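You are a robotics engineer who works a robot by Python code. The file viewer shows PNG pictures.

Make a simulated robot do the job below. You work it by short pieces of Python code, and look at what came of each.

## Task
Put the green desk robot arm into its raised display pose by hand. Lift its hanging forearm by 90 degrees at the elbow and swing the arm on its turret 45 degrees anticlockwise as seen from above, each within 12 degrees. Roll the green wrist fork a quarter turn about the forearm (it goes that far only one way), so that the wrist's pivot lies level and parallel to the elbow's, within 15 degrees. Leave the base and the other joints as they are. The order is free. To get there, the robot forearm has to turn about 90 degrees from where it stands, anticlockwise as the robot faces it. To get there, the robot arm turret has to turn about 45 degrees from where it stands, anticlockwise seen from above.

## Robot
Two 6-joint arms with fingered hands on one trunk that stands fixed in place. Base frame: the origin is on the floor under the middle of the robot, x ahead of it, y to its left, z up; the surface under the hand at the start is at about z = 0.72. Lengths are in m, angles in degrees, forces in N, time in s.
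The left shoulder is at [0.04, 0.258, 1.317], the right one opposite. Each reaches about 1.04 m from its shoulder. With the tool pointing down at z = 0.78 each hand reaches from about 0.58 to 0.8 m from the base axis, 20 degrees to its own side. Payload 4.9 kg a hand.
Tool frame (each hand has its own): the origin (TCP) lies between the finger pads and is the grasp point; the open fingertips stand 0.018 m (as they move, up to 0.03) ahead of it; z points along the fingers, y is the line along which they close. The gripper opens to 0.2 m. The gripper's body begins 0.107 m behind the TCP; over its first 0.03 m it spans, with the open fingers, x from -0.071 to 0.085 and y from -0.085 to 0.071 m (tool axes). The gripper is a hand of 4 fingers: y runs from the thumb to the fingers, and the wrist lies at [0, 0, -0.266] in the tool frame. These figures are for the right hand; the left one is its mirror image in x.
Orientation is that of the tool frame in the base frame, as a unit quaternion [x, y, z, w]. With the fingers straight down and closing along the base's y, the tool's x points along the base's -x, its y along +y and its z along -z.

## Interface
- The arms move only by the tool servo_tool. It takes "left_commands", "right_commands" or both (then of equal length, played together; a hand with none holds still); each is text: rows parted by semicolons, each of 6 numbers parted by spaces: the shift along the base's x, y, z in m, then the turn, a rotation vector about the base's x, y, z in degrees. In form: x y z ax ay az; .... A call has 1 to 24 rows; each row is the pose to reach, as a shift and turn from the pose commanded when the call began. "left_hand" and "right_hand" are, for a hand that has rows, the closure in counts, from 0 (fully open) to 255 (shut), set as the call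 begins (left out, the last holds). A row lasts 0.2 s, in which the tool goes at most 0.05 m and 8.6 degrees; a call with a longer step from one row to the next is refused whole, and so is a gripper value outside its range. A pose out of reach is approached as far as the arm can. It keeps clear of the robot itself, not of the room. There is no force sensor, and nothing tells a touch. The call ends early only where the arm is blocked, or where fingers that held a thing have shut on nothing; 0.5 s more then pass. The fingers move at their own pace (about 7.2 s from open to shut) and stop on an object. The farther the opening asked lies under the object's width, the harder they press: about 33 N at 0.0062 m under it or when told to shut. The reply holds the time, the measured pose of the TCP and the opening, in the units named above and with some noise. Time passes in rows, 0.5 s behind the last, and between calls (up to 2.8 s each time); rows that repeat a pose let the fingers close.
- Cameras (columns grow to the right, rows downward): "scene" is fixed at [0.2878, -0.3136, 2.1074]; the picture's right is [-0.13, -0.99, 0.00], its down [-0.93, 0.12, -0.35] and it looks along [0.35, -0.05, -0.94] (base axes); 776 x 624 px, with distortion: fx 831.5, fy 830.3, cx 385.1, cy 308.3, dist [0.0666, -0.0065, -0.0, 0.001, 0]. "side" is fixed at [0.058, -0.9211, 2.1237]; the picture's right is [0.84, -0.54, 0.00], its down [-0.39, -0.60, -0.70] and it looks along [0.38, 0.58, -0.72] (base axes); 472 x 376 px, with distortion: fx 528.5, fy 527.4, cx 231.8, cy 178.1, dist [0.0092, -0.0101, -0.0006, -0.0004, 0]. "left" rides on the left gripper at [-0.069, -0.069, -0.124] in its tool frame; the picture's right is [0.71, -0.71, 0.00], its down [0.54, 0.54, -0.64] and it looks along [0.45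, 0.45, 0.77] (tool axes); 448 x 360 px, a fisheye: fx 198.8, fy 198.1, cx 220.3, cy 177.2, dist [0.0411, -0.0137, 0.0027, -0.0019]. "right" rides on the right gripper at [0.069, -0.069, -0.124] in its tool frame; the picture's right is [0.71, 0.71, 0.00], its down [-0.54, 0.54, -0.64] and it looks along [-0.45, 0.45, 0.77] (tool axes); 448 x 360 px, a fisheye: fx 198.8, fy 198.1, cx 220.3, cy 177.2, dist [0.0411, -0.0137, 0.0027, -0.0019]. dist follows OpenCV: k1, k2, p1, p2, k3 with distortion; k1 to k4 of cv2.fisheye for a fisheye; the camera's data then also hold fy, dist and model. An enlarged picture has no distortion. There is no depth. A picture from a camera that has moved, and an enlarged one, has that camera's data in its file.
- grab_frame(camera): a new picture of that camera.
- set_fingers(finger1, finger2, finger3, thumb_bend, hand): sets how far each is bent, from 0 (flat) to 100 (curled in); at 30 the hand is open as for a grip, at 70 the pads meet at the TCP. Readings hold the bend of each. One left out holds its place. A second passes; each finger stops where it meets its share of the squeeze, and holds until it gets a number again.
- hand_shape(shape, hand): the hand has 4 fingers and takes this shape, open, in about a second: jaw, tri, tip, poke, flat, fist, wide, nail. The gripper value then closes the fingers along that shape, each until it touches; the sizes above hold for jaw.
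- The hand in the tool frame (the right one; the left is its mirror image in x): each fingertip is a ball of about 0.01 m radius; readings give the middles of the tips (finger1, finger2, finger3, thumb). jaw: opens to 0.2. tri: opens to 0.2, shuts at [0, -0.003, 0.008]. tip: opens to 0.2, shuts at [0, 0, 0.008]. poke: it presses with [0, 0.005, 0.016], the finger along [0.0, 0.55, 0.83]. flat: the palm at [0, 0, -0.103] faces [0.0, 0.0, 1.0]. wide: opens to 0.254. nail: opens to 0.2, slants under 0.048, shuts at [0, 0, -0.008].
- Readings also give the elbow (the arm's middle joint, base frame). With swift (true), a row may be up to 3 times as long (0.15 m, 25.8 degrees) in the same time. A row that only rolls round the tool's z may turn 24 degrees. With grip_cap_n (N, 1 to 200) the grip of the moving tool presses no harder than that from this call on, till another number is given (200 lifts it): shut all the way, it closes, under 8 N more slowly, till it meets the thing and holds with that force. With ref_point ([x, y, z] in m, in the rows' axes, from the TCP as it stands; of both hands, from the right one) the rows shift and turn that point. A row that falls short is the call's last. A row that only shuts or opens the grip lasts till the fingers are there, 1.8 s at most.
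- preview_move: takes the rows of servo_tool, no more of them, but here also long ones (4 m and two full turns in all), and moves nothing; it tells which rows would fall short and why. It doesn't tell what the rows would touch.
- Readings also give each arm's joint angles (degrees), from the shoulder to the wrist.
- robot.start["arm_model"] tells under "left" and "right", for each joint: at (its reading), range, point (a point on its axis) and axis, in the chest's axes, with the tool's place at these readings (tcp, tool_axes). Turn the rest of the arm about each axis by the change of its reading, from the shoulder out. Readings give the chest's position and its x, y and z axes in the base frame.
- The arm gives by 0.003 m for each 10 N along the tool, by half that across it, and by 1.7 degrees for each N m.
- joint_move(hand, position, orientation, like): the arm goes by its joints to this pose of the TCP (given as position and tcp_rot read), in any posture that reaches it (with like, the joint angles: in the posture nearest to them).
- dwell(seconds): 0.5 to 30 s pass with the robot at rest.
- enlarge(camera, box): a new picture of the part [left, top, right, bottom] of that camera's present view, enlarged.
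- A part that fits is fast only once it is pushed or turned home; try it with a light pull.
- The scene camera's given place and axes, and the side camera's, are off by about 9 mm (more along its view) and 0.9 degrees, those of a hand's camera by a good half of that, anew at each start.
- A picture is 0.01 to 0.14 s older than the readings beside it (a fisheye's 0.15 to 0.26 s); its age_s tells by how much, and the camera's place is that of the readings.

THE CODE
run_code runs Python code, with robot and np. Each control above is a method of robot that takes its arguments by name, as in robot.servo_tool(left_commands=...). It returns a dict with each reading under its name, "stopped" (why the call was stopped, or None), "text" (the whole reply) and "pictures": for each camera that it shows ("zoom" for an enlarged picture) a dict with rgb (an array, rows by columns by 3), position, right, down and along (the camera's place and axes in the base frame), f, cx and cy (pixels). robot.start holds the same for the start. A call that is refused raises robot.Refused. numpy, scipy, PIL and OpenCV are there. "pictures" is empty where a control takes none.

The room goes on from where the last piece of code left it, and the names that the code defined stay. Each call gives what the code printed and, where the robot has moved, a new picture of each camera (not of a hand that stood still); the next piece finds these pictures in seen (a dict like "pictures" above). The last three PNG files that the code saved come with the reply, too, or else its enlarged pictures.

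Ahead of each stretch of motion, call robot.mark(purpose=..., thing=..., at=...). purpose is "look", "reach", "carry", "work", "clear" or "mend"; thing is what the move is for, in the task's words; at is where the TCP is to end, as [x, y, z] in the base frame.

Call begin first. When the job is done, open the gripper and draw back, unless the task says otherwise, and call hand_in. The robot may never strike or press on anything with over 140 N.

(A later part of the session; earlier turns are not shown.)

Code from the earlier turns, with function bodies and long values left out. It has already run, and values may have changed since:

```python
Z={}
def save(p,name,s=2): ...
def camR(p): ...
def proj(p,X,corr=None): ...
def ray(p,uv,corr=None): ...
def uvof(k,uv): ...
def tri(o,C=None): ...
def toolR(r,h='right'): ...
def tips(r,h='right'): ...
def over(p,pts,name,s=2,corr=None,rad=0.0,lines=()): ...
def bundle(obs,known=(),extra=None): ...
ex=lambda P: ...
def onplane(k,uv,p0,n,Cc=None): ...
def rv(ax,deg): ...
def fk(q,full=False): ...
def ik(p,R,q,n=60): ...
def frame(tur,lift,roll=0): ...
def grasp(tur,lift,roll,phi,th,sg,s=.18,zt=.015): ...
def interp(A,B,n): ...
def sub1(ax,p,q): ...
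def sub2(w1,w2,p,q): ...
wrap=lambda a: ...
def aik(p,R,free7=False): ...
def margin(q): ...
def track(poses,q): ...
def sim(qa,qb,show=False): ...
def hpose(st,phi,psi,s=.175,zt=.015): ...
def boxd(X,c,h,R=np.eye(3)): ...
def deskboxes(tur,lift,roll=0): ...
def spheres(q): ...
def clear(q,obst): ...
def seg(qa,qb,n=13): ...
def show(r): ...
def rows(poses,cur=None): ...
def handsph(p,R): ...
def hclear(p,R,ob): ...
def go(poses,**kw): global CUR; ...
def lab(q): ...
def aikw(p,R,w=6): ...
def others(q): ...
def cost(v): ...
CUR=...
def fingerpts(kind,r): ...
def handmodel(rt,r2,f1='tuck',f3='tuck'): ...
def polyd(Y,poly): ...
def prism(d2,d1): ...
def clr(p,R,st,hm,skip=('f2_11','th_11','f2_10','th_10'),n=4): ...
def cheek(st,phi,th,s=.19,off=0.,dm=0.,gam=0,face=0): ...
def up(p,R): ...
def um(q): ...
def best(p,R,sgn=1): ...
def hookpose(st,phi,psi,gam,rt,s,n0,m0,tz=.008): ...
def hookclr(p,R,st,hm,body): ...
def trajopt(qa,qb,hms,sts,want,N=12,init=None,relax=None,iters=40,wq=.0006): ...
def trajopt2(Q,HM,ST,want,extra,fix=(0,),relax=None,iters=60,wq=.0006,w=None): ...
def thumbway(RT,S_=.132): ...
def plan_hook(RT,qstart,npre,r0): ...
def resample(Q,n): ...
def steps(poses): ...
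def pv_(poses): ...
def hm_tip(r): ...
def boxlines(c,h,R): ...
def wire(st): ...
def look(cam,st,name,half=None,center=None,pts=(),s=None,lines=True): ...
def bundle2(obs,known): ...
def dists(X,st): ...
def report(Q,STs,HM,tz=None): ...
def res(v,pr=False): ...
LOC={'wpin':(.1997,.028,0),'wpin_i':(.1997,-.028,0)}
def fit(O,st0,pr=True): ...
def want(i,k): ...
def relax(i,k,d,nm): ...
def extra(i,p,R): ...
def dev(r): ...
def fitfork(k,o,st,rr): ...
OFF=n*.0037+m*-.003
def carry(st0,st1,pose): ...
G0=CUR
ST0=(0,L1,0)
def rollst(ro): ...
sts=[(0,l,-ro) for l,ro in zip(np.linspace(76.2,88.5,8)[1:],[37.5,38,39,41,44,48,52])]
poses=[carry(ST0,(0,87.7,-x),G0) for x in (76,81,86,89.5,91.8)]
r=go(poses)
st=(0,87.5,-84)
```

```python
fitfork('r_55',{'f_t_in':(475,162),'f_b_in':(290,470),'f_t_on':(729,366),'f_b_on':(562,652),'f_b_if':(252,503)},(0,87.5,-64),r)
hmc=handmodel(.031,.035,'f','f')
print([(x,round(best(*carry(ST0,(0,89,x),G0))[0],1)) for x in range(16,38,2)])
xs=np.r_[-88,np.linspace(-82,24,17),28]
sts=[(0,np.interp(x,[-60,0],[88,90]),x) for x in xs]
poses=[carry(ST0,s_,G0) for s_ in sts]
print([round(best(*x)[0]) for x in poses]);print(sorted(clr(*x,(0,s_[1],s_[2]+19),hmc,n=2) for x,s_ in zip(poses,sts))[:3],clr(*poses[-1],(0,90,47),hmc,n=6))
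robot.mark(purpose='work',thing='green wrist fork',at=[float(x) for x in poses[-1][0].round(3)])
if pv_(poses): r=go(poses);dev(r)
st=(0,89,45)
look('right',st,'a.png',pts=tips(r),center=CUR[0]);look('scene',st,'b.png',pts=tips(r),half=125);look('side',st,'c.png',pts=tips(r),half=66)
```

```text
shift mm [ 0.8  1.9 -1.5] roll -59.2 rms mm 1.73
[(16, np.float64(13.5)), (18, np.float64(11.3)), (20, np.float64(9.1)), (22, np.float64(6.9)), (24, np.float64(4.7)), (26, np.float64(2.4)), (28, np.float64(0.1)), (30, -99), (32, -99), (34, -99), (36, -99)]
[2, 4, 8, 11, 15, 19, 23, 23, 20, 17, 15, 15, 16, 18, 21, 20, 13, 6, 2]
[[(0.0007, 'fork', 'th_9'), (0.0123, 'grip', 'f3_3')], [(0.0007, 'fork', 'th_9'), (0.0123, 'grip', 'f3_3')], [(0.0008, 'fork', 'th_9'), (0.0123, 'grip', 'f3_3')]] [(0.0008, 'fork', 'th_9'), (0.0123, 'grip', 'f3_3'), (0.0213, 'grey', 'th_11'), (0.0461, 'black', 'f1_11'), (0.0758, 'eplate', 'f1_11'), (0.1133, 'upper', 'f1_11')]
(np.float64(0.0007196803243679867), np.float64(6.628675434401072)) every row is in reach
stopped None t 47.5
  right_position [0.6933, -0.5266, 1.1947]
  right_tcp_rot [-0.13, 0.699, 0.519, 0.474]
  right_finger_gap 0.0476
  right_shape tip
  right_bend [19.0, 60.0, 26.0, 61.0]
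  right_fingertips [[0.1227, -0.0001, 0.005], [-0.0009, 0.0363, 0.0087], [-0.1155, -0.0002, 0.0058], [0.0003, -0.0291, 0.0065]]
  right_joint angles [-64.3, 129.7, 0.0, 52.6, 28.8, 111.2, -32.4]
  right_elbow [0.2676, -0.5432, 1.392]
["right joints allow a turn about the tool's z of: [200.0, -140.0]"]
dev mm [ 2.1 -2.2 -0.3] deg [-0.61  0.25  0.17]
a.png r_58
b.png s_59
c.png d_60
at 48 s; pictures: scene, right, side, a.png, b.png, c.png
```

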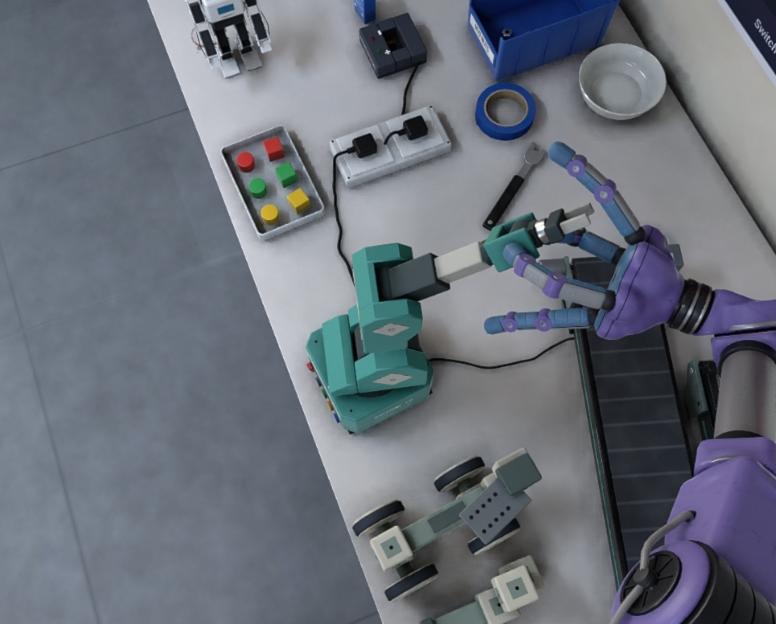

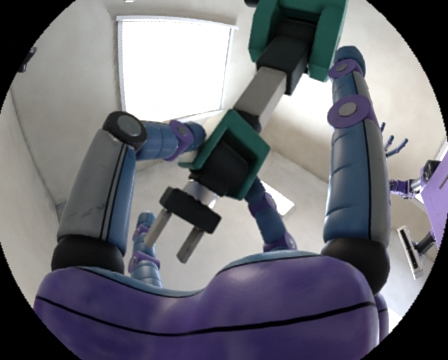

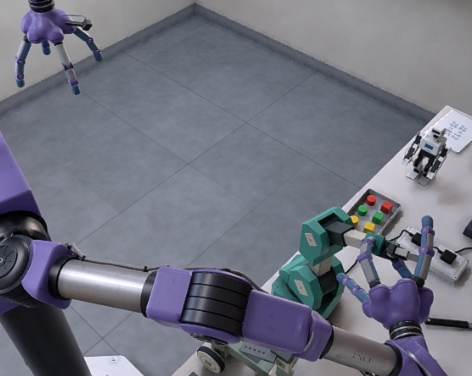

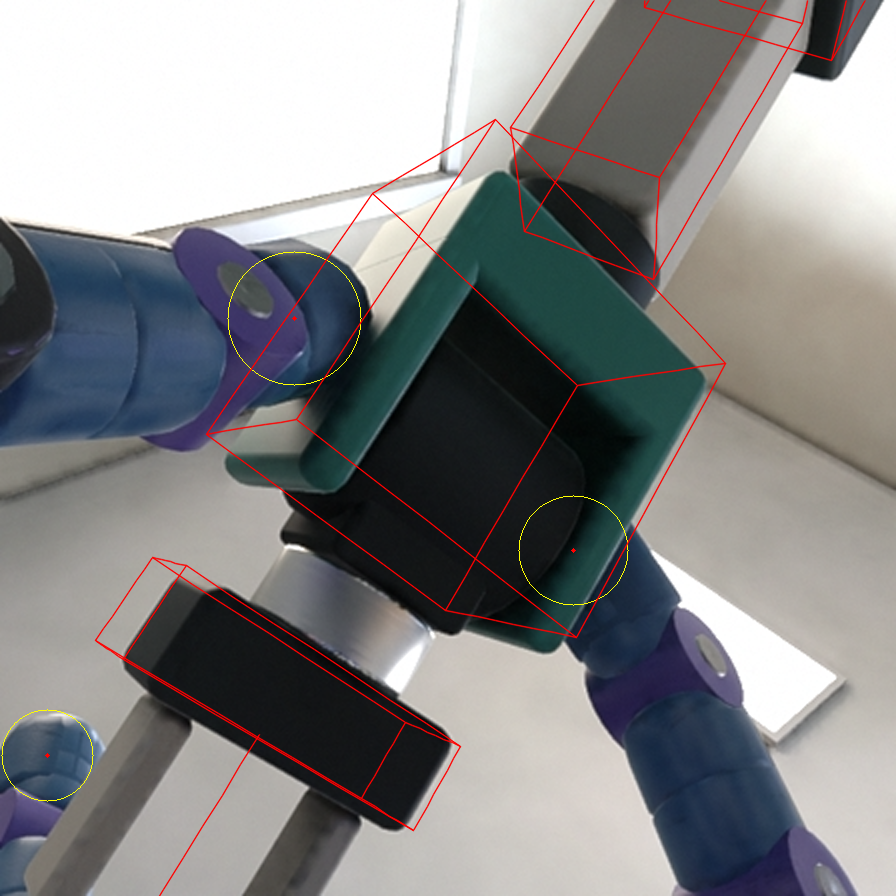

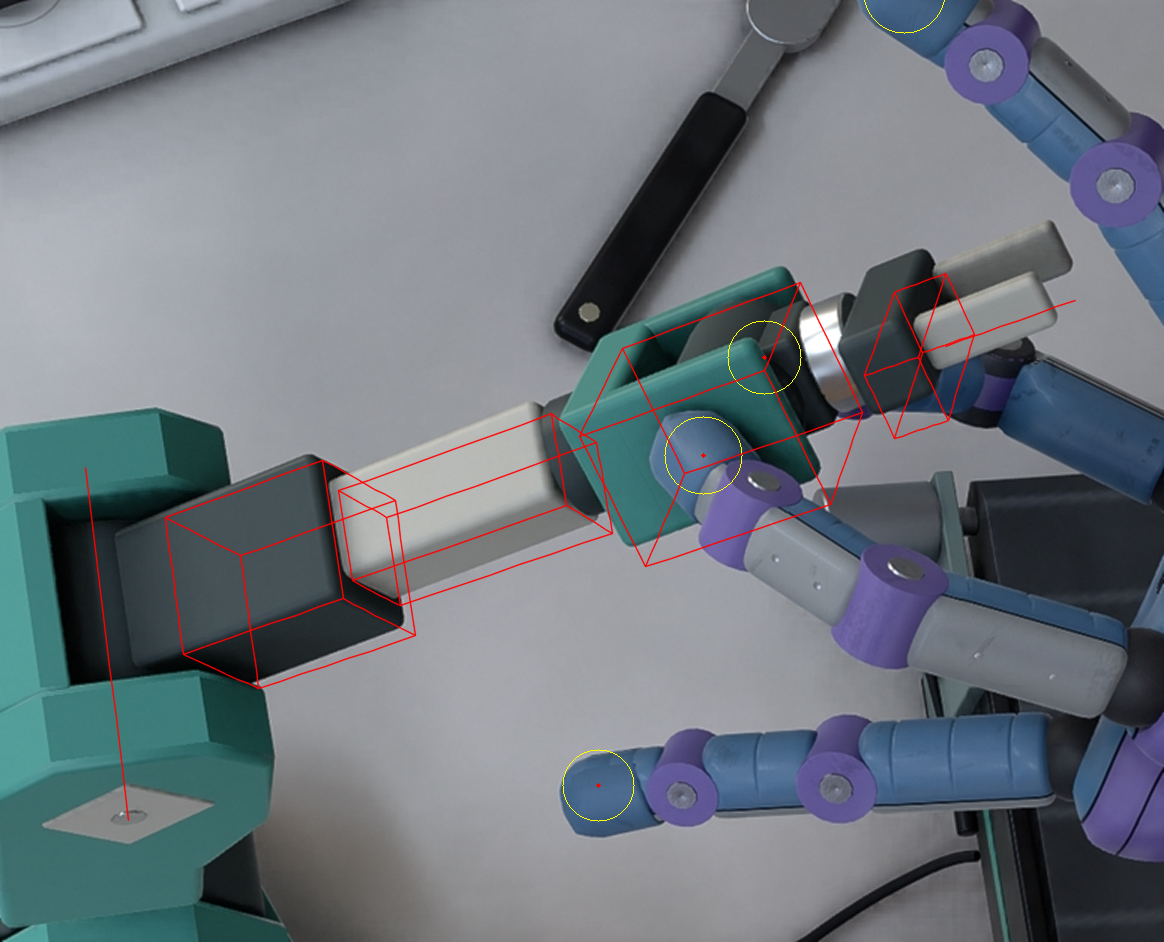

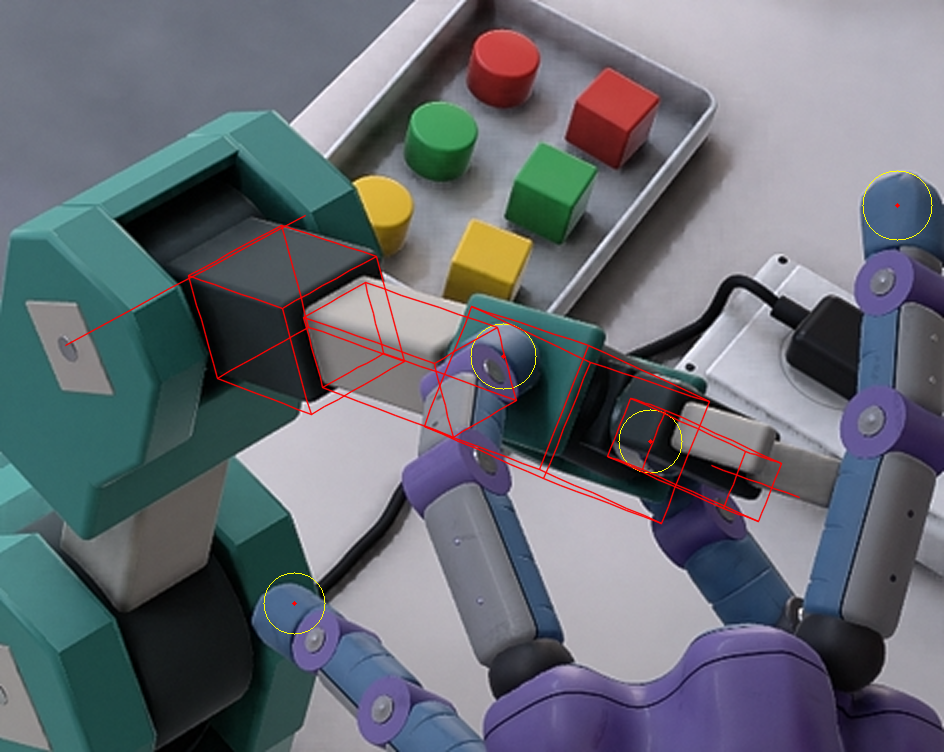

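```python
v=fit({'s_59':{'f_t_of':(557,417),'f_b_of':(756,335),'f_b_on':(822,472),'f_t_on':(627,548),'f_b_if':(785,264),'f_t_if':(604,335),'epin':(128,817)},
'd_60':{'f_t_of':(472,292),'f_b_of':(603,330),'f_b_on':(557,457),'f_b_if':(708,377),'f_b_in':(668,500),'epin':(68,347)}},[0,90,44])
fitfork('r_58',{'f_t_in':(500,168),'f_b_in':(315,490),'f_t_on':(709,377),'f_b_on':(549,656),'f_b_if':(223,470)},(v[0],v[1],44),r)
E,a,n,m=frame(*v[:3]);print((tips(r)-E)@np.c_[a,n,m])
for phi in (30,35,45,55,60,65,70):
    c=clr(*cheek((0,90,45),phi,3,.173,face=90),(0,90,45),hm_tip(.029),n=4)
    print(phi,c)
    print('    ',[round(best(*cheek((t,90,ro),phi,3,.173,face=90))[0]) for t,ro in [(0,45),(1,55),(3,65),(6,75),(10,85),(14,92),(18,92),(22,92),(26,92),(30,92),(35,92)]])
```

```text
s_59 f_t_of [2.7 0.3]
   s_59 f_b_of [-2.2  2.8]
   s_59 f_b_on [-1.7  0.8]
   s_59 f_t_on [ 2.3 -1.3]
   s_59 f_b_if [-1.6 -0.7]
   s_59 f_t_if [ 0.5 -0.7]
   s_59 epin [-0.1  0.6]
   d_60 f_t_of [2.3 0.7]
   d_60 f_b_of [-1.4 -0.6]
   d_60 f_b_on [-1.1 -2.2]
   d_60 f_b_if [1.9 1.5]
   d_60 f_b_in [0.8 0.3]
   d_60 epin [-0.8 -0.7]
state [ 2.3 89.4 44. ] shift [-0.0013  0.0022 -0.0004]
shift mm [ 2.   6.  -7.6] roll 43.3 rms mm 2.25
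[[ 0.1102  0.0053 -0.0897]
 [ 0.1942  0.0408  0.0013]
 [ 0.2791  0.004   0.0783]
 [ 0.1972 -0.0243 -0.0038]]
30 [(0.0019, 'grip', 'f3_2'), (0.0031, 'grey', 'f2_11'), (0.007, 'fork', 'th_9'), (0.077, 'black', 'f2_11')]
     [9, 12, 13, 12, 9, -99, -99, -99, -99, -99, -99]
35 [(0.0031, 'grey', 'th_11'), (0.0034, 'grip', 'f3_2'), (0.007, 'fork', 'th_9'), (0.077, 'black', 'th_11')]
     [10, 14, 15, 15, 12, 4, -99, -99, -99, -99, -99]
45 [(0.0017, 'grip', 'f3_1'), (0.0031, 'grey', 'f2_11'), (0.0068, 'fork', 'th_9'), (0.0695, 'eplate', 'f1_11')]
     [12, 17, 21, 22, 19, 14, 8, 0, -99, -99, -99]
55 [(0.0031, 'grey', 'th_11'), (0.0038, 'grip', 'f3_2'), (0.0067, 'fork', 'th_9'), (0.0458, 'eplate', 'f1_11')]
     [12, 20, 20, 20, 24, 20, 16, 11, 4, -99, -99]
60 [(0.0031, 'grey', 'f2_11'), (0.0043, 'grip', 'f3_3'), (0.0067, 'fork', 'th_9'), (0.034, 'eplate', 'f1_11')]
     [12, 19, 14, 13, 20, 24, 19, 15, 8, 2, -99]
65 [(0.0031, 'grey', 'th_11'), (0.0067, 'fork', 'th_9'), (0.0076, 'grip', 'f3_4'), (0.0228, 'eplate', 'f1_11')]
     [2, 0, 12, 6, 15, 23, 21, 17, 12, 6, -99]
70 [(0.0031, 'grey', 'f2_11'), (0.0066, 'fork', 'th_9'), (0.0092, 'grip', 'f3_5'), (0.0123, 'eplate', 'f1_11')]
     [-99, 5, -99, 5, 9, 20, 24, 19, 15, 9, 2]
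at 48 s; pictures: none, as the robot has not moved
```

```python
def mp(st,phi,th,dm,off,s=.1712):
    p,R=cheek(st,phi,th,s,off,dm,face=90);return p+OFF,R
def clo(pose,st,hm,skip=(),n=3): return clr(pose[0]-OFF,pose[1],st,hm,skip,n)
SK=('f2_11','th_11','f2_10','th_10')
for phi in (55,60):
  for dm,off in ((0,0),(.007,0),(.007,.01),(.007,-.01),(.01,0),(.005,.015)):
    print(phi,dm,off,clo(mp((0,90,44),phi,0,dm,off),(0,90,44),handmodel(.028+off,.028-off,'splay','splay'),SK),round(best(*mp((0,90,44),phi,0,dm,off))[0]))
MP=mp((0,90,44),60,0,.007,0);qc=best(*CUR)[1];qm=best(*MP)[1]
N=16;Qi=[qc]
for t in np.linspace(0,1,N+1)[1:]:
    p,R=cheek((0,90,0),45+15*t**3,-43+89*t,.193+(.1712-.193)*t**3);Qi.append(ik(p+OFF-R[:,2]*.004*t,R,Qi[-1])[0])
Qi[-1]=qm;STs=[(0,90,44)]*(N+1);HM=[hm_tip(.062)]*(N+1)
_d1=dists
dists=lambda X,st:_d1(X-OFF,st)
QM=trajopt2(Qi,HM,STs,lambda i,k:.014 if i<N-1 else .009,lambda i,p,R:np.zeros(1),fix=(0,N))
report(QM,STs,HM);dists=_d1
```

```text
55 0 0 [(0.0012, 'grey', 'th_11'), (0.0034, 'grip', 'f3_2'), (0.0066, 'fork', 'th_9')] 14
55 0.007 0 [(0.003, 'grey', 'f2_11'), (0.0043, 'grip', 'f3_3'), (0.0066, 'fork', 'th_9')] 15
55 0.007 0.01 [(0.003, 'grey', 'f2_11'), (0.0047, 'grip', 'f3_3'), (0.0059, 'fork', 'th_9')] 12
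55 0.007 -0.01 [(0.003, 'grey', 'f2_11'), (0.0047, 'grip', 'f3_3'), (0.0071, 'fork', 'th_9')] 17
55 0.01 0 [(0.0048, 'grey', 'f2_11'), (0.0053, 'grip', 'f3_3'), (0.0066, 'fork', 'th_9')] 15
55 0.005 0.015 [(0.0021, 'grey', 'f2_11'), (0.0052, 'fork', 'th_9'), (0.0062, 'grip', 'f3_3')] 11
60 0 0 [(0.0012, 'grey', 'f2_11'), (0.004, 'grip', 'f3_3'), (0.0066, 'fork', 'th_9')] 14
60 0.007 0 [(0.003, 'grey', 'f2_11'), (0.0066, 'fork', 'th_9'), (0.008, 'grip', 'f3_4')] 14
60 0.007 0.01 [(0.003, 'grey', 'f2_11'), (0.0059, 'fork', 'th_9'), (0.0084, 'grip', 'f3_4')] 12
60 0.007 -0.01 [(0.003, 'grey', 'f2_11'), (0.0071, 'fork', 'th_9'), (0.0084, 'grip', 'f3_4')] 13
60 0.01 0 [(0.0048, 'grey', 'f2_11'), (0.0066, 'fork', 'th_9'), (0.0085, 'grip', 'f3_4')] 14
60 0.005 0.015 [(0.0021, 'grey', 'f2_11'), (0.0052, 'fork', 'th_9'), (0.009, 'grip', 'f3_3')] 11
cost 0.0021976644003504292
0 [ 0 90 44] [-64. 130.  53.  29. 112. -33.] [ 0.194 -0.044  0.044] phi 45 psi -43 [(0.0207, 'fork', 'f2_11'), (0.0233, 'grip', 'f3_2'), (0.038, 'grey', 'f2_11')]
1 [ 0 90 44] [-58. 127.  59.  28. 101. -24.] [ 0.192 -0.048  0.04 ] phi 44 psi -37 [(0.0194, 'fork', 'f2_11'), (0.0214, 'grip', 'f3_2'), (0.0366, 'grey', 'f2_11')]
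2 [ 0 90 44] [-52. 125.  65.  27.  90. -15.] [ 0.191 -0.052  0.035] phi 44 psi -30 [(0.0177, 'fork', 'f2_11'), (0.02, 'grip', 'f3_2'), (0.0361, 'grey', 'f2_11')]
3 [ 0 90 44] [-45. 122.  69.  24.  80.  -6.] [ 0.191 -0.055  0.03 ] phi 43 psi -24 [(0.0158, 'fork', 'f2_11'), (0.0189, 'grip', 'f3_2'), (0.0362, 'grey', 'f2_11')]
4 [ 0 90 44] [-40. 119.  74.  21.  71.   4.] [ 0.191 -0.058  0.024] phi 43 psi -18 [(0.0146, 'fork', 'f2_11'), (0.0181, 'grip', 'f3_1'), (0.0366, 'grey', 'f2_11')]
5 [ 0 90 44] [-34. 117.  78.  16.  62.  15.] [ 0.191 -0.06   0.017] phi 44 psi -12 [(0.014, 'fork', 'f2_11'), (0.0173, 'grip', 'f3_1'), (0.0373, 'grey', 'f2_11')]
6 [ 0 90 44] [-29. 114.  81.   9.  54.  28.] [ 0.191 -0.062  0.01 ] phi 44 psi -6 [(0.014, 'fork', 'f2_11'), (0.0168, 'grip', 'f3_1'), (0.0376, 'grey', 'f2_11')]
7 [ 0 90 44] [-24. 112.  84.   1.  47.  41.] [ 0.191 -0.063  0.003] phi 45 psi 0 [(0.0148, 'fork', 'f2_11'), (0.0162, 'grip', 'f3_1'), (0.0377, 'grey', 'f2_11')]
8 [ 0 90 44] [-20. 111.  87.  -9.  42.  55.] [ 0.191 -0.063 -0.003] phi 46 psi 6 [(0.0155, 'grip', 'f3_1'), (0.0164, 'fork', 'f2_11'), (0.0377, 'grey', 'f2_11')]
9 [ 0 90 44] [-17. 110.  90. -19.  38.  70.] [ 0.192 -0.062 -0.009] phi 48 psi 11 [(0.0147, 'grip', 'f3_1'), (0.0187, 'fork', 'f2_11'), (0.0376, 'grey', 'f2_11')]
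10 [ 0 90 44] [-15. 111.  92. -28.  35.  85.] [ 0.192 -0.06  -0.015] phi 49 psi 16 [(0.0144, 'grip', 'f3_1'), (0.0216, 'fork', 'f2_11'), (0.0373, 'grey', 'f2_11')]
11 [ 0 90 44] [-14. 113.  94. -37.  33.  99.] [ 0.192 -0.057 -0.02 ] phi 51 psi 22 [(0.0149, 'grip', 'f3_1'), (0.0247, 'fork', 'f2_11'), (0.0371, 'grey', 'f2_11')]
12 [ 0 90 44] [-14. 115.  95. -45.  32. 112.] [ 0.192 -0.054 -0.026] phi 52 psi 27 [(0.0144, 'grip', 'f3_2'), (0.0272, 'fork', 'th_11'), (0.0372, 'grey', 'f2_11')]
13 [ 0 90 44] [-14. 119.  97. -51.  32. 124.] [ 0.191 -0.051 -0.032] phi 54 psi 32 [(0.0141, 'grip', 'f3_2'), (0.0287, 'fork', 'th_11'), (0.0374, 'grey', 'f2_11')]
14 [ 0 90 44] [-15. 123.  98. -56.  32. 136.] [ 0.188 -0.046 -0.038] phi 56 psi 37 [(0.0139, 'grip', 'f3_2'), (0.03, 'fork', 'th_11'), (0.0371, 'grey', 'f2_11')]
15 [ 0 90 44] [-17. 128.  98. -59.  32. 147.] [ 0.181 -0.041 -0.045] phi 58 psi 41 [(0.0093, 'grip', 'f3_3'), (0.0314, 'fork', 'th_11'), (0.0349, 'grey', 'th_11')]
16 [ 0 90 44] [-18. 133.  99. -61.  34. 157.] [ 0.172 -0.034 -0.052] phi 60 psi 46 [(0.0069, 'grip', 'f3_4'), (0.0325, 'fork', 'th_11'), (0.0343, 'grey', 'f2_11')]
at 48 s; pictures: none, as the robot has not moved
```

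```python
poses=[fk(q) for q in resample(QM,16)]
if pv_(poses):
    robot.mark(purpose='clear',thing='green wrist fork',at=[float(x) for x in CUR[0].round(3)])
    r=go([CUR],right_hand=122)
    if r['right_finger_gap']>.08:
        robot.mark(purpose='reach',thing='green wrist fork',at=[float(x) for x in MP[0].round(3)])
        if abs(r['right_fingertips'][2][0])>.135: r=go(poses)
        else:
            r=go(poses[:9])
            if abs(r['right_fingertips'][2][0])>.138: r=go(poses[9:])
dev(r);st=(0,90,44)
look('right',st,'a.png',pts=tips(r),center=CUR[0]);look('scene',st,'b.png',pts=tips(r),half=125);look('side',st,'c.png',pts=tips(r),half=66)
```

```text
(np.float64(0.007482752526619142), np.float64(6.65750225954813)) every row is in reach
stopped None t 49.5
  right_position [0.6925, -0.5246, 1.1947]
  right_tcp_rot [-0.128, 0.696, 0.521, 0.477]
  right_finger_gap 0.1047
  right_shape tip
  right_bend [0.0, 49.0, 0.0, 49.0]
  right_fingertips [[0.1463, 0.0001, -0.0133], [-0.0001, 0.0622, 0.0086], [-0.146, -0.0002, -0.0125], [0.0003, -0.0615, 0.008]]
  right_joint angles [-64.3, 129.7, 0.0, 52.9, 29.0, 111.4, -32.5]
  right_elbow [0.2676, -0.5432, 1.392]
["right joints allow a turn about the tool's z of: [200.0, -140.0]"]
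stopped None t 53.2
  right_position [0.6829, -0.4959, 1.194]
  right_tcp_rot [0.521, 0.792, 0.196, 0.25]
  right_finger_gap 0.1047
  right_shape tip
  right_bend [0.0, 49.0, 0.0, 49.0]
  right_fingertips [[0.1463, 0.0001, -0.0133], [-0.0001, 0.0622, 0.0086], [-0.146, -0.0002, -0.0125], [0.0003, -0.0615, 0.008]]
  right_joint angles [-18.5, 133.5, 0.0, 98.4, -59.6, 33.6, 156.2]
  right_elbow [0.1503, -0.529, 1.5498]
["right joints allow a turn about the tool's z of: [10.0, -330.0]"]
dev mm [ 1.2  0.2 -0.8] deg [-0.11  0.15 -0.09]
a.png r_61
b.png s_62
c.png d_63
at 53 s; pictures: scene, right, side, a.png, b.png, c.png
```

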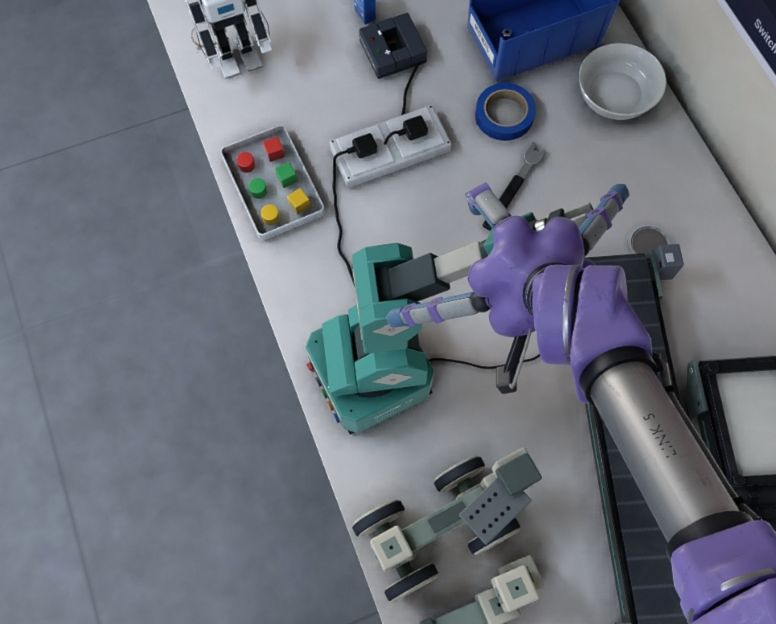

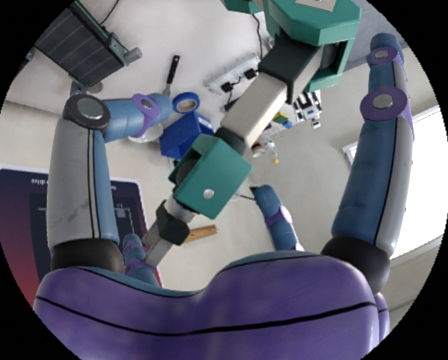

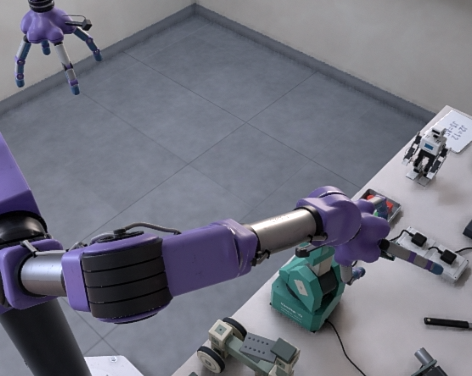

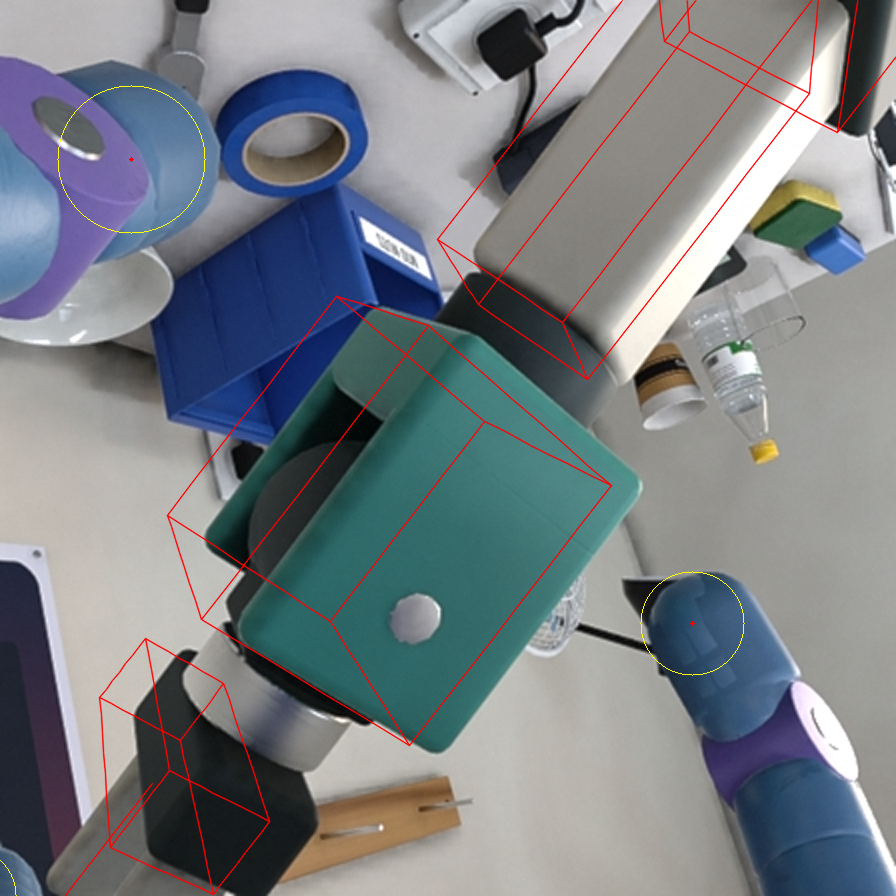

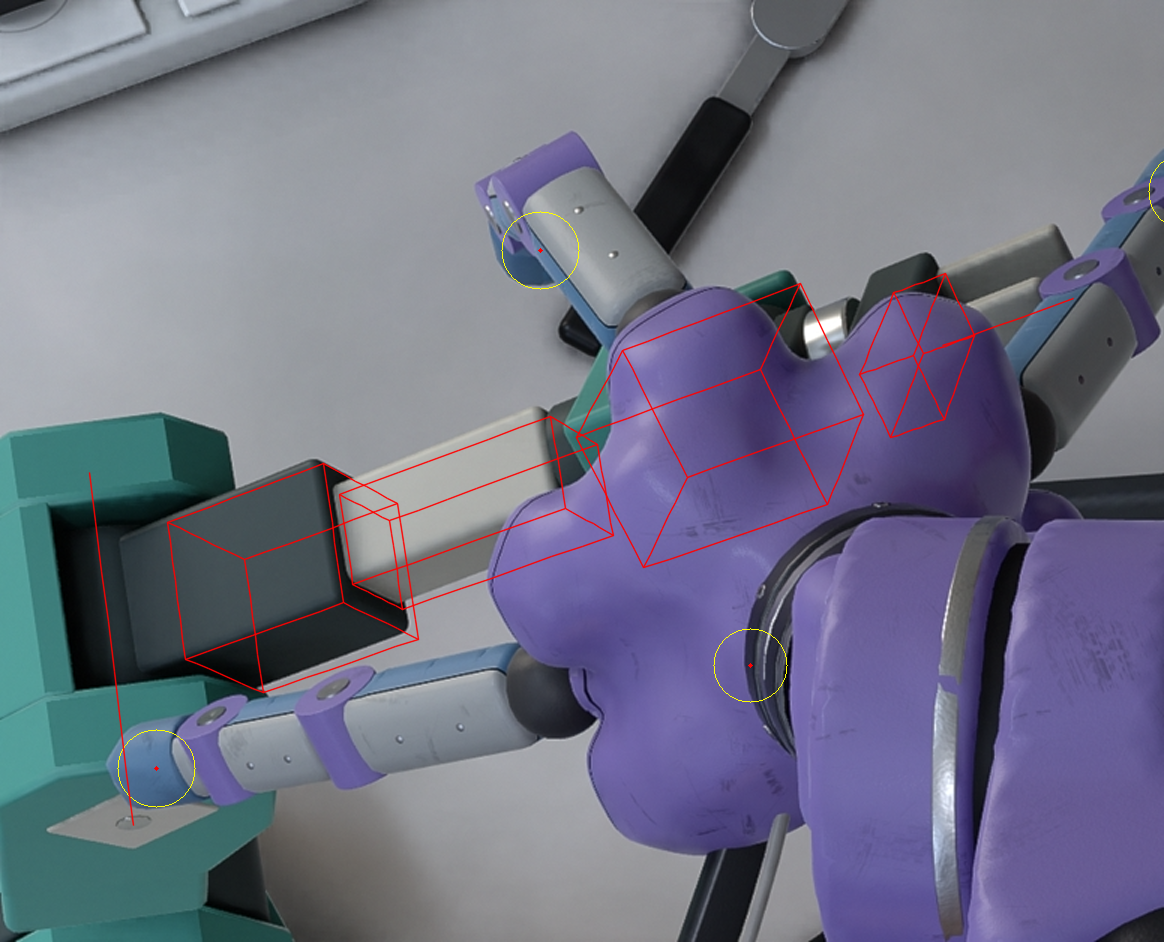

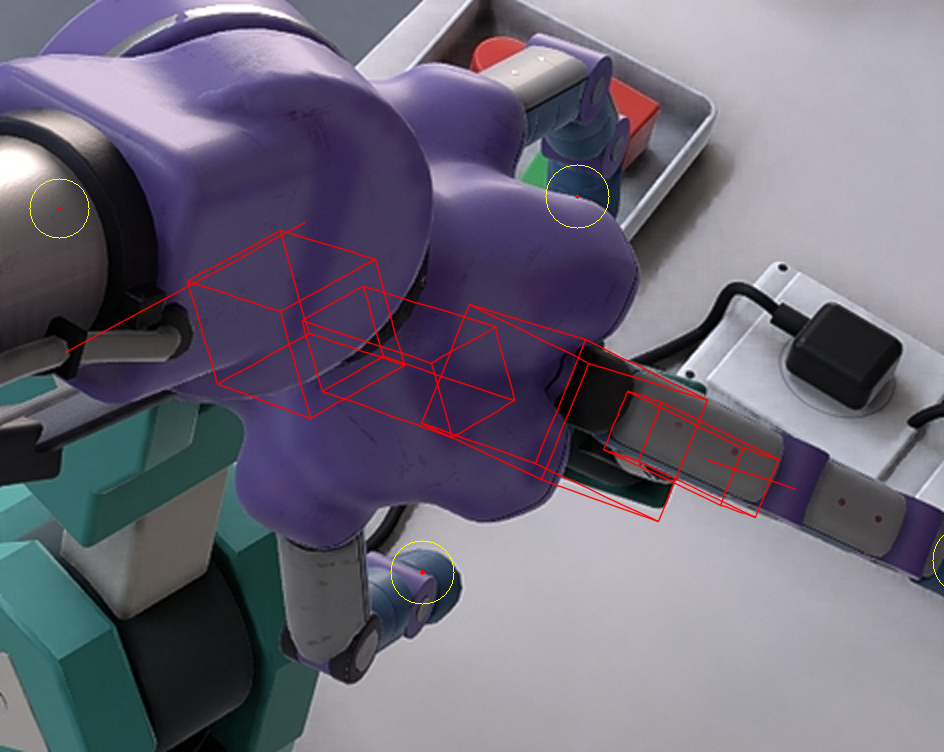

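```python
LOC['c_in']=(.179,-.019,-.019);LOC['c_on']=(.179,.019,-.019)
f=fitfork('r_61',{'wpin':(415,618),'f_t_on':(470,330),'f_t_of':(644,485),'f_b_of':(441,756),'f_b_on':(237,640),'f_t_in':(372,303),'f_b_in':(204,543)},st,r)
E,a,n,m=frame(0,90,f[3]);_,_,n0,m0=frame(0,90);O_=E+np.c_[a,n0,m0]@f[:3];Rf=np.c_[a,n,m]
for uv in ((333,376),(385,420),(372,303),(470,330)): print('edge',(onplane('r_61',uv,O_-m*.019,m)-O_)@Rf)
Rt=toolR(r);pt=Z['r_61']['position']-Rt@np.array([.069,-.069,-.124])
for p_ in (pt,np.array(r['right_position'])): print((p_+np.array([[0,.028,.008],[0,-.028,.008]])@Rt.T-O_)@Rf)
print((pt-CUR[0])*1000)
```

```text
shift mm [-2.3  7.6 -2.9] roll 46.5 rms mm 0.98
edge [ 0.1786 -0.0184 -0.019 ]
edge [ 0.1802  0.0215 -0.019 ]
edge [ 0.1634 -0.0292 -0.019 ]
edge [ 0.164  0.027 -0.019]
[[ 0.1733  0.0014  0.027 ]
 [ 0.1734  0.004  -0.0289]]
[[ 0.1737  0.0018  0.0257]
 [ 0.1738  0.0044 -0.0303]]
[ 2.4522  0.9361 -0.4373]
at 53 s; pictures: none, as the robot has not moved
```

```python
robot.mark(purpose='reach',thing='green wrist fork',at=[float(x) for x in MP[0].round(3)])
r=robot.set_fingers(finger2=66,thumb_bend=66,hand='right');show(r);dev(r)
```

```text
stopped None t 54.5
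  right_position [0.6831, -0.496, 1.1931]
  right_tcp_rot [0.522, 0.793, 0.197, 0.247]
  right_finger_gap 0.1344
  right_shape fingers
  right_bend [0.0, 56.0, 0.0, 66.0]
  right_fingertips [[0.1463, 0.0001, -0.0133], [-0.0005, 0.0408, 0.0128], [-0.1469, 0.0005, -0.0138], [-0.0007, -0.024, 0.0101]]
  right_joint angles [-18.5, 133.3, 0.0, 98.5, -59.7, 33.7, 156.1]
  right_elbow [0.152, -0.5302, 1.5479]
dev mm [ 1.4  0.1 -1.7] deg [ 0.16  0.42 -0.03]
at 54 s; pictures: scene, right, side
```

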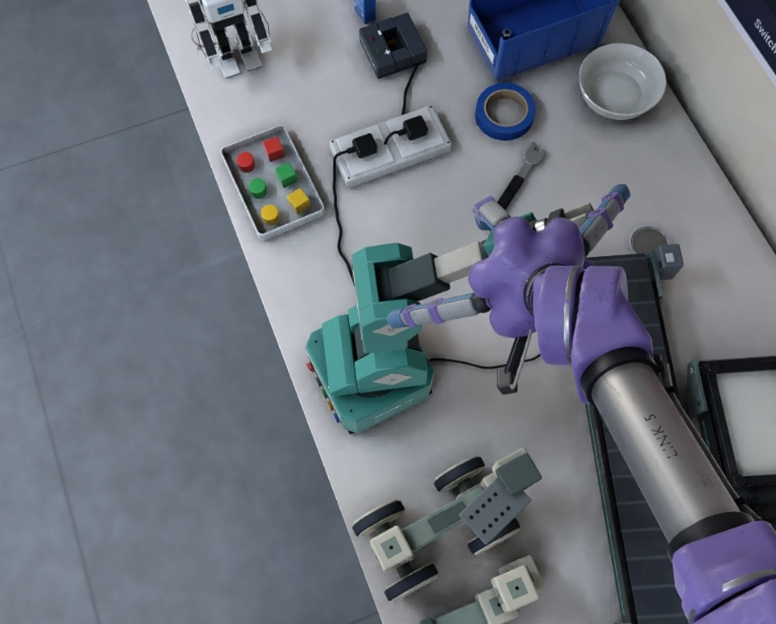

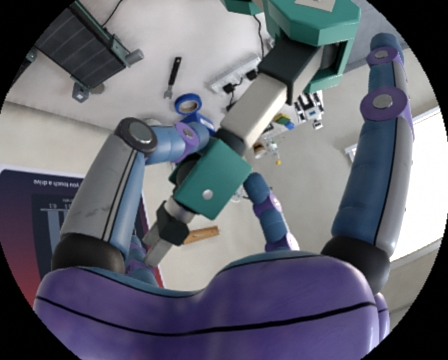

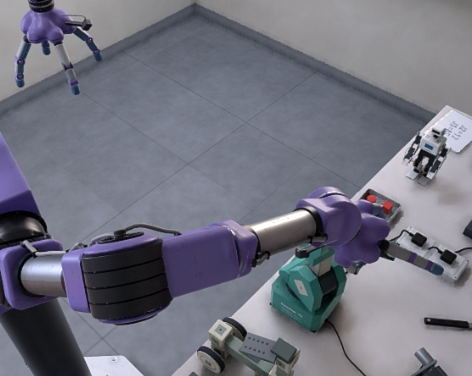

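```python
g=robot.grab_frame(camera='right');print(g['text'])
look('right',st,'a.png',center=CUR[0]);look('scene',st,'b.png',half=125)
```

```text
taken
a.png r_64
b.png s_65
at 54 s; pictures: a.png, b.png
```

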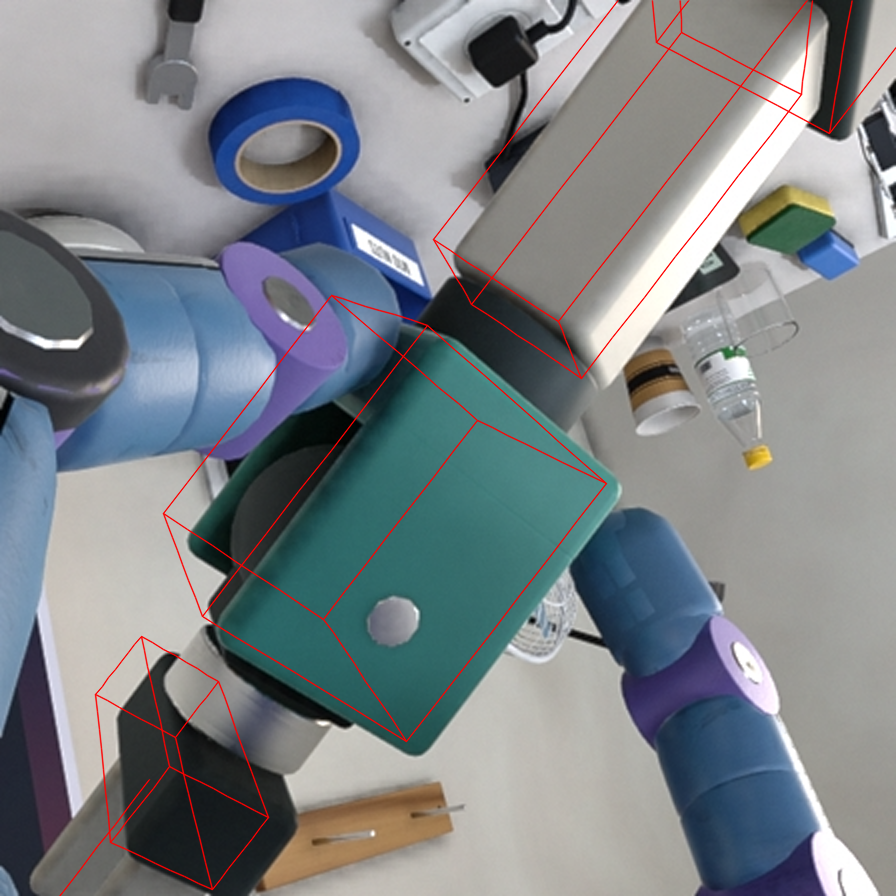

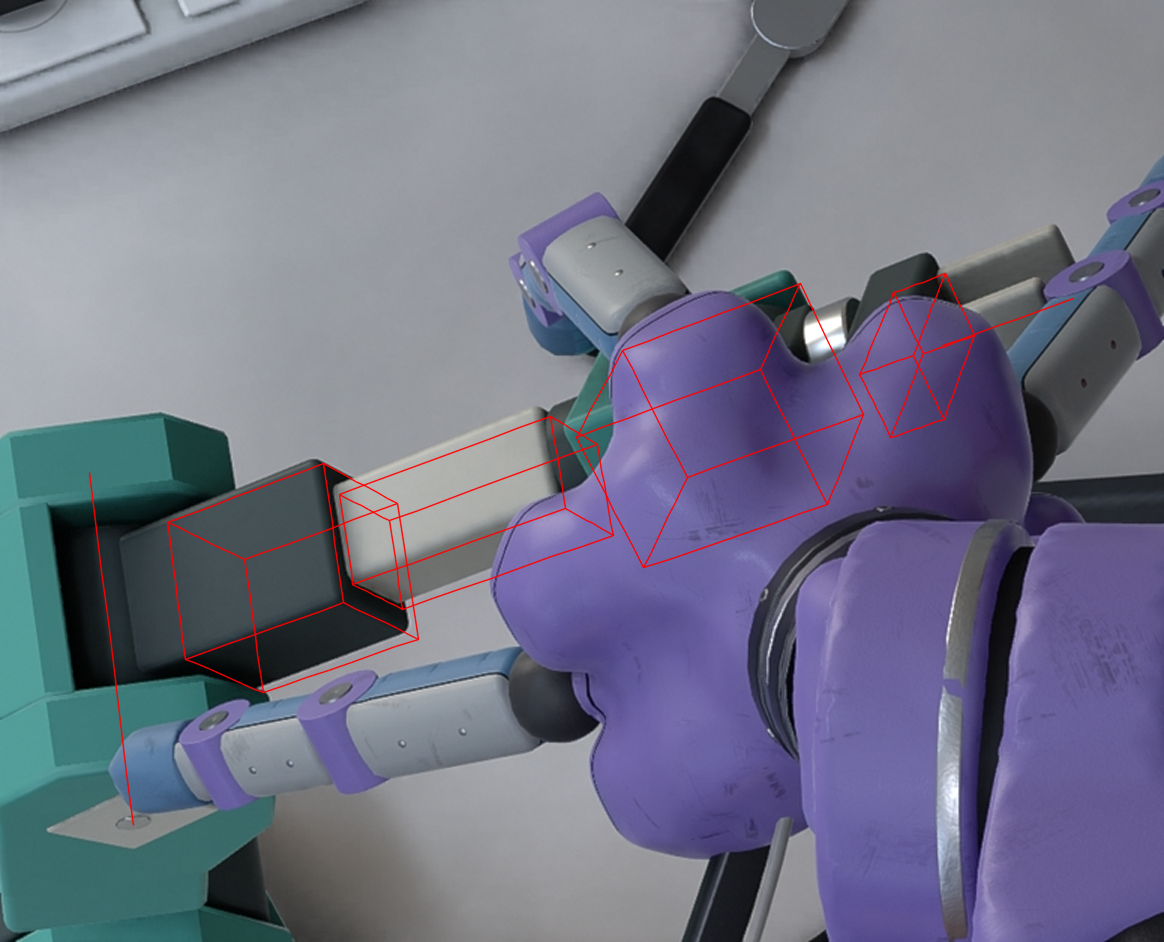

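```python
r=robot.dwell(seconds=1.0);show(r);dev(r)
look('right',st,'a.png',center=CUR[0],pts=tips(r));look('scene',st,'b.png',half=125,pts=tips(r))
```

```text
stopped None t 55.5
  right_position [0.6845, -0.4957, 1.1931]
  right_tcp_rot [0.521, 0.792, 0.198, 0.248]
  right_finger_gap 0.1335
  right_shape fingers
  right_bend [0.0, 59.0, 0.0, 65.0]
  right_fingertips [[0.1463, 0.0001, -0.0133], [-0.0012, 0.0348, 0.0126], [-0.1469, 0.0005, -0.0138], [-0.0001, -0.0194, 0.0057]]
  right_joint angles [-18.5, 133.2, 0.0, 98.5, -59.7, 33.4, 156.2]
  right_elbow [0.152, -0.5302, 1.5479]
dev mm [ 2.8  0.4 -1.7] deg [0.19 0.21 0.01]
a.png r_66
b.png s_67
at 55 s; pictures: scene, side, a.png, b.png
```

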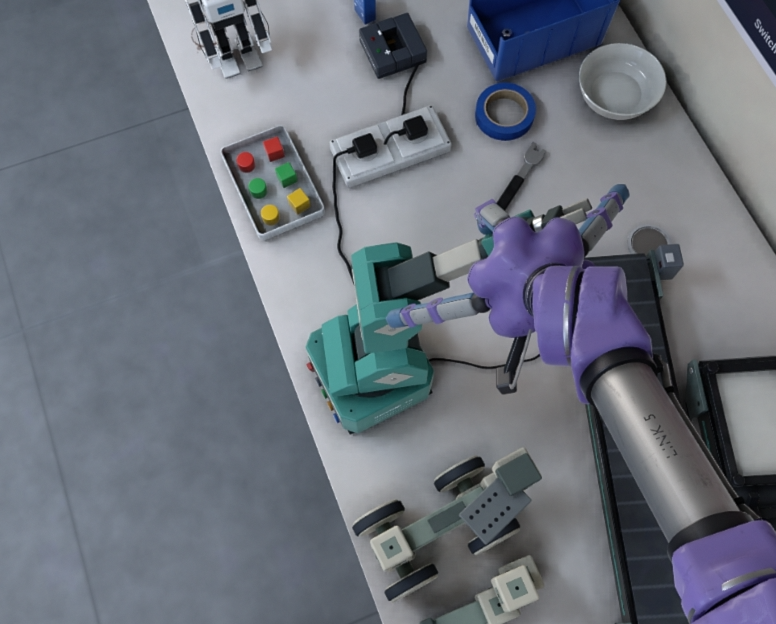

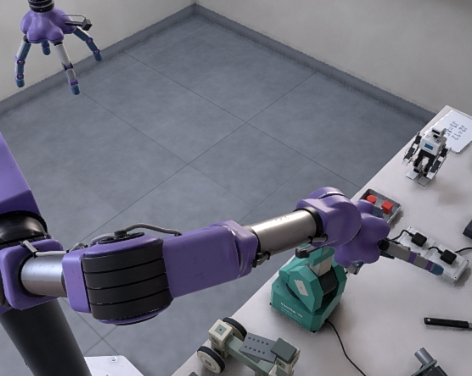

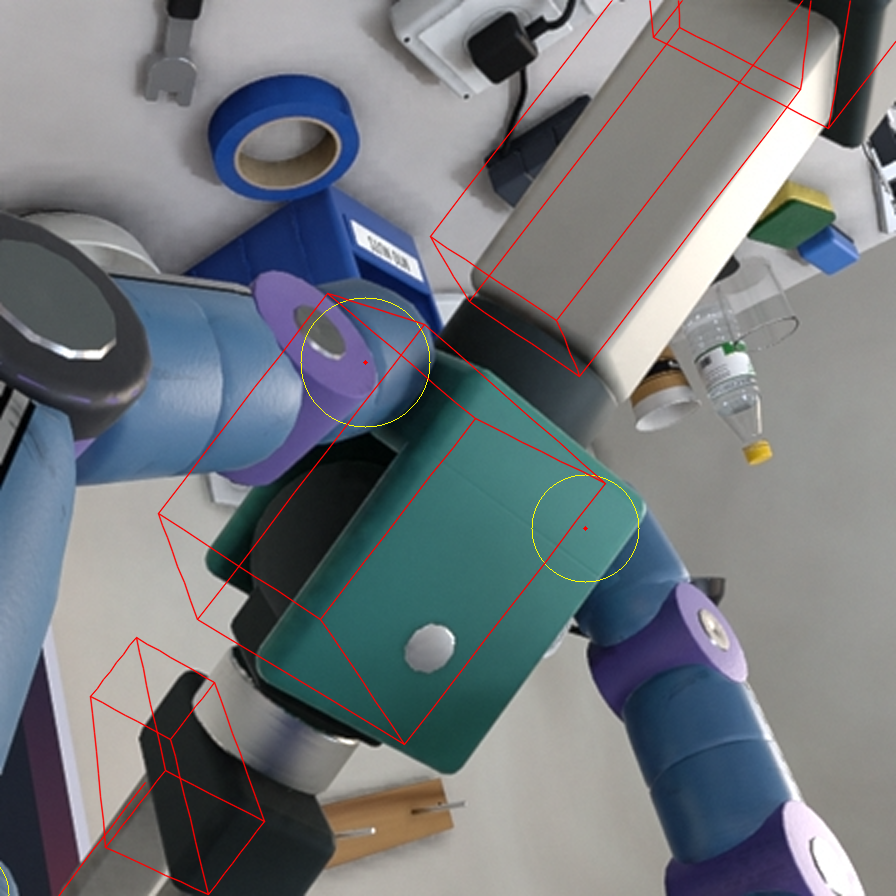

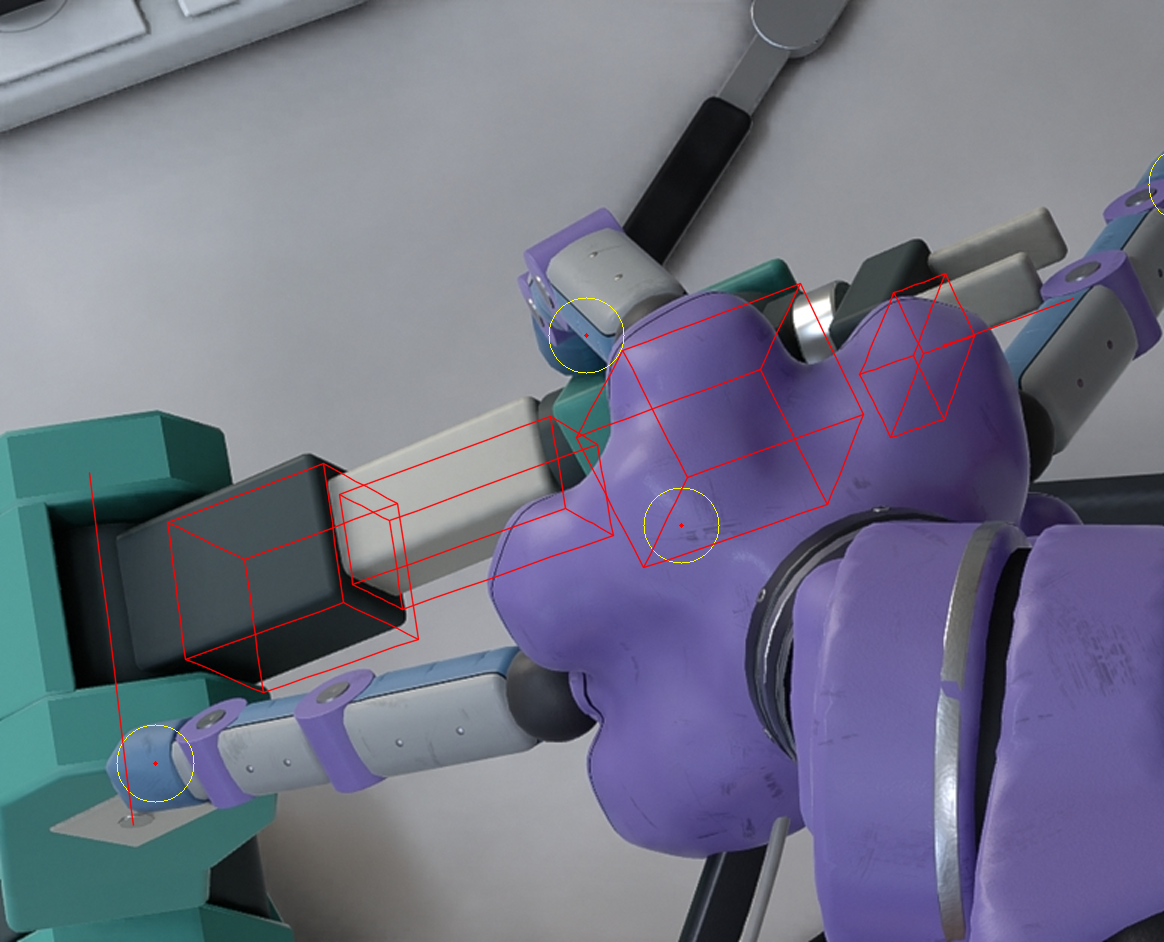

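```python
f=fitfork('r_66',{'wpin':(429,649),'f_t_on':(484,364),'f_t_of':(647,510),'f_b_of':(452,777),'f_b_on':(253,668),'f_b_in':(204,557)},st,r)
E,a,n,m=frame(0,90,f[3]);_,_,n0,m0=frame(0,90);O_=E+np.c_[a,n0,m0]@f[:3];Rf=np.c_[a,n,m]
Rt=toolR(r);pt=Z['r_66']['position']-Rt@np.array([.069,-.069,-.124]);print((pt-CUR[0])*1000)
print((pt+np.array(r['right_fingertips'])@Rt.T-O_)@Rf)
ft=(O_+a*.172-pt)@Rt;print('axis point in tool',ft)
print('in commanded frame, less OFF',(CUR[0]+CUR[1]@ft-E-OFF)@np.c_[a,n0,m0])
```

```text
shift mm [-0.1 10.1  1.3] roll 44.9 rms mm 0.85
[ 1.7573 -0.6563 -2.1605]
[[ 0.0559  0.0947 -0.0058]
 [ 0.1703 -0.0026  0.0269]
 [ 0.3095 -0.0524 -0.0085]
 [ 0.1728  0.005  -0.0272]]
axis point in tool [-0.0016  0.0079  0.01  ]
in commanded frame, less OFF [0.1716 0.0087 0.0026]
at 55 s; pictures: none, as the robot has not moved
```

```python
G0=CUR;ST0=(1.0,92.3,45)
sts=[(t,l,ro) for t,l,ro in zip([1,1.4,2,3,4,5.5,7,9,11,13],np.linspace(92,90.5,10),[48,53,58.5,64,69.5,75,80.5,86,91,94])]
poses=[carry(ST0,s_,G0) for s_ in sts]
print([round(best(*x)[0]) for x in poses]);print(sorted(clo(x,s_,handmodel(.02,.035,'splay','splay'),SK) for x,s_ in zip(poses,sts))[0],clo(poses[-1],sts[-1],hm_tip(.03),SK,6))
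robot.mark(purpose='work',thing='green wrist fork and turret',at=[float(x) for x in poses[-1][0].round(3)])
if pv_(poses): r=go(poses);dev(r)
st=(13,91,90)
look('right',st,'a.png',pts=tips(r),center=CUR[0]);look('scene',st,'b.png',pts=tips(r),half=125);look('side',st,'c.png',pts=tips(r),half=66)
```

```text
[15, 18, 19, 15, 11, 10, 11, 16, 21, 25]
[(0.0001, 'grey', 'th_11'), (0.0056, 'fork', 'th_9'), (0.006, 'grip', 'f3_3')] [(0.0021, 'grey', 'f2_11'), (0.0048, 'grip', 'f3_3'), (0.0068, 'fork', 'f2_9'), (0.0348, 'eplate', 'f1_11'), (0.0673, 'black', 'f1_11'), (0.0897, 'upper', 'f1_11')]
(np.float64(0.0069652989700213315), np.float64(6.852915228468729)) every row is in reach
stopped None t 58.1
  right_position [0.7225, -0.5037, 1.1804]
  right_tcp_rot [0.141, 0.78, 0.468, 0.391]
  right_finger_gap 0.1326
  right_shape fingers
  right_bend [0.0, 57.0, 0.0, 65.0]
  right_fingertips [[0.1463, 0.0001, -0.0133], [0.0, 0.0391, 0.0145], [-0.1469, 0.0005, -0.0138], [0.0001, -0.0147, 0.0033]]
  right_joint angles [-40.2, 122.4, 0.0, 78.2, 32.4, 58.7, 13.5]
  right_elbow [0.1931, -0.5707, 1.4468]
["right joints allow a turn about the tool's z of: [160.0, -180.0]"]
dev mm [ 1.5  0.  -1.3] deg [-0.25  0.35 -0.29]
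a.png r_68
b.png s_69
c.png d_70
at 58 s; pictures: scene, right, side, a.png, b.png, c.png
```

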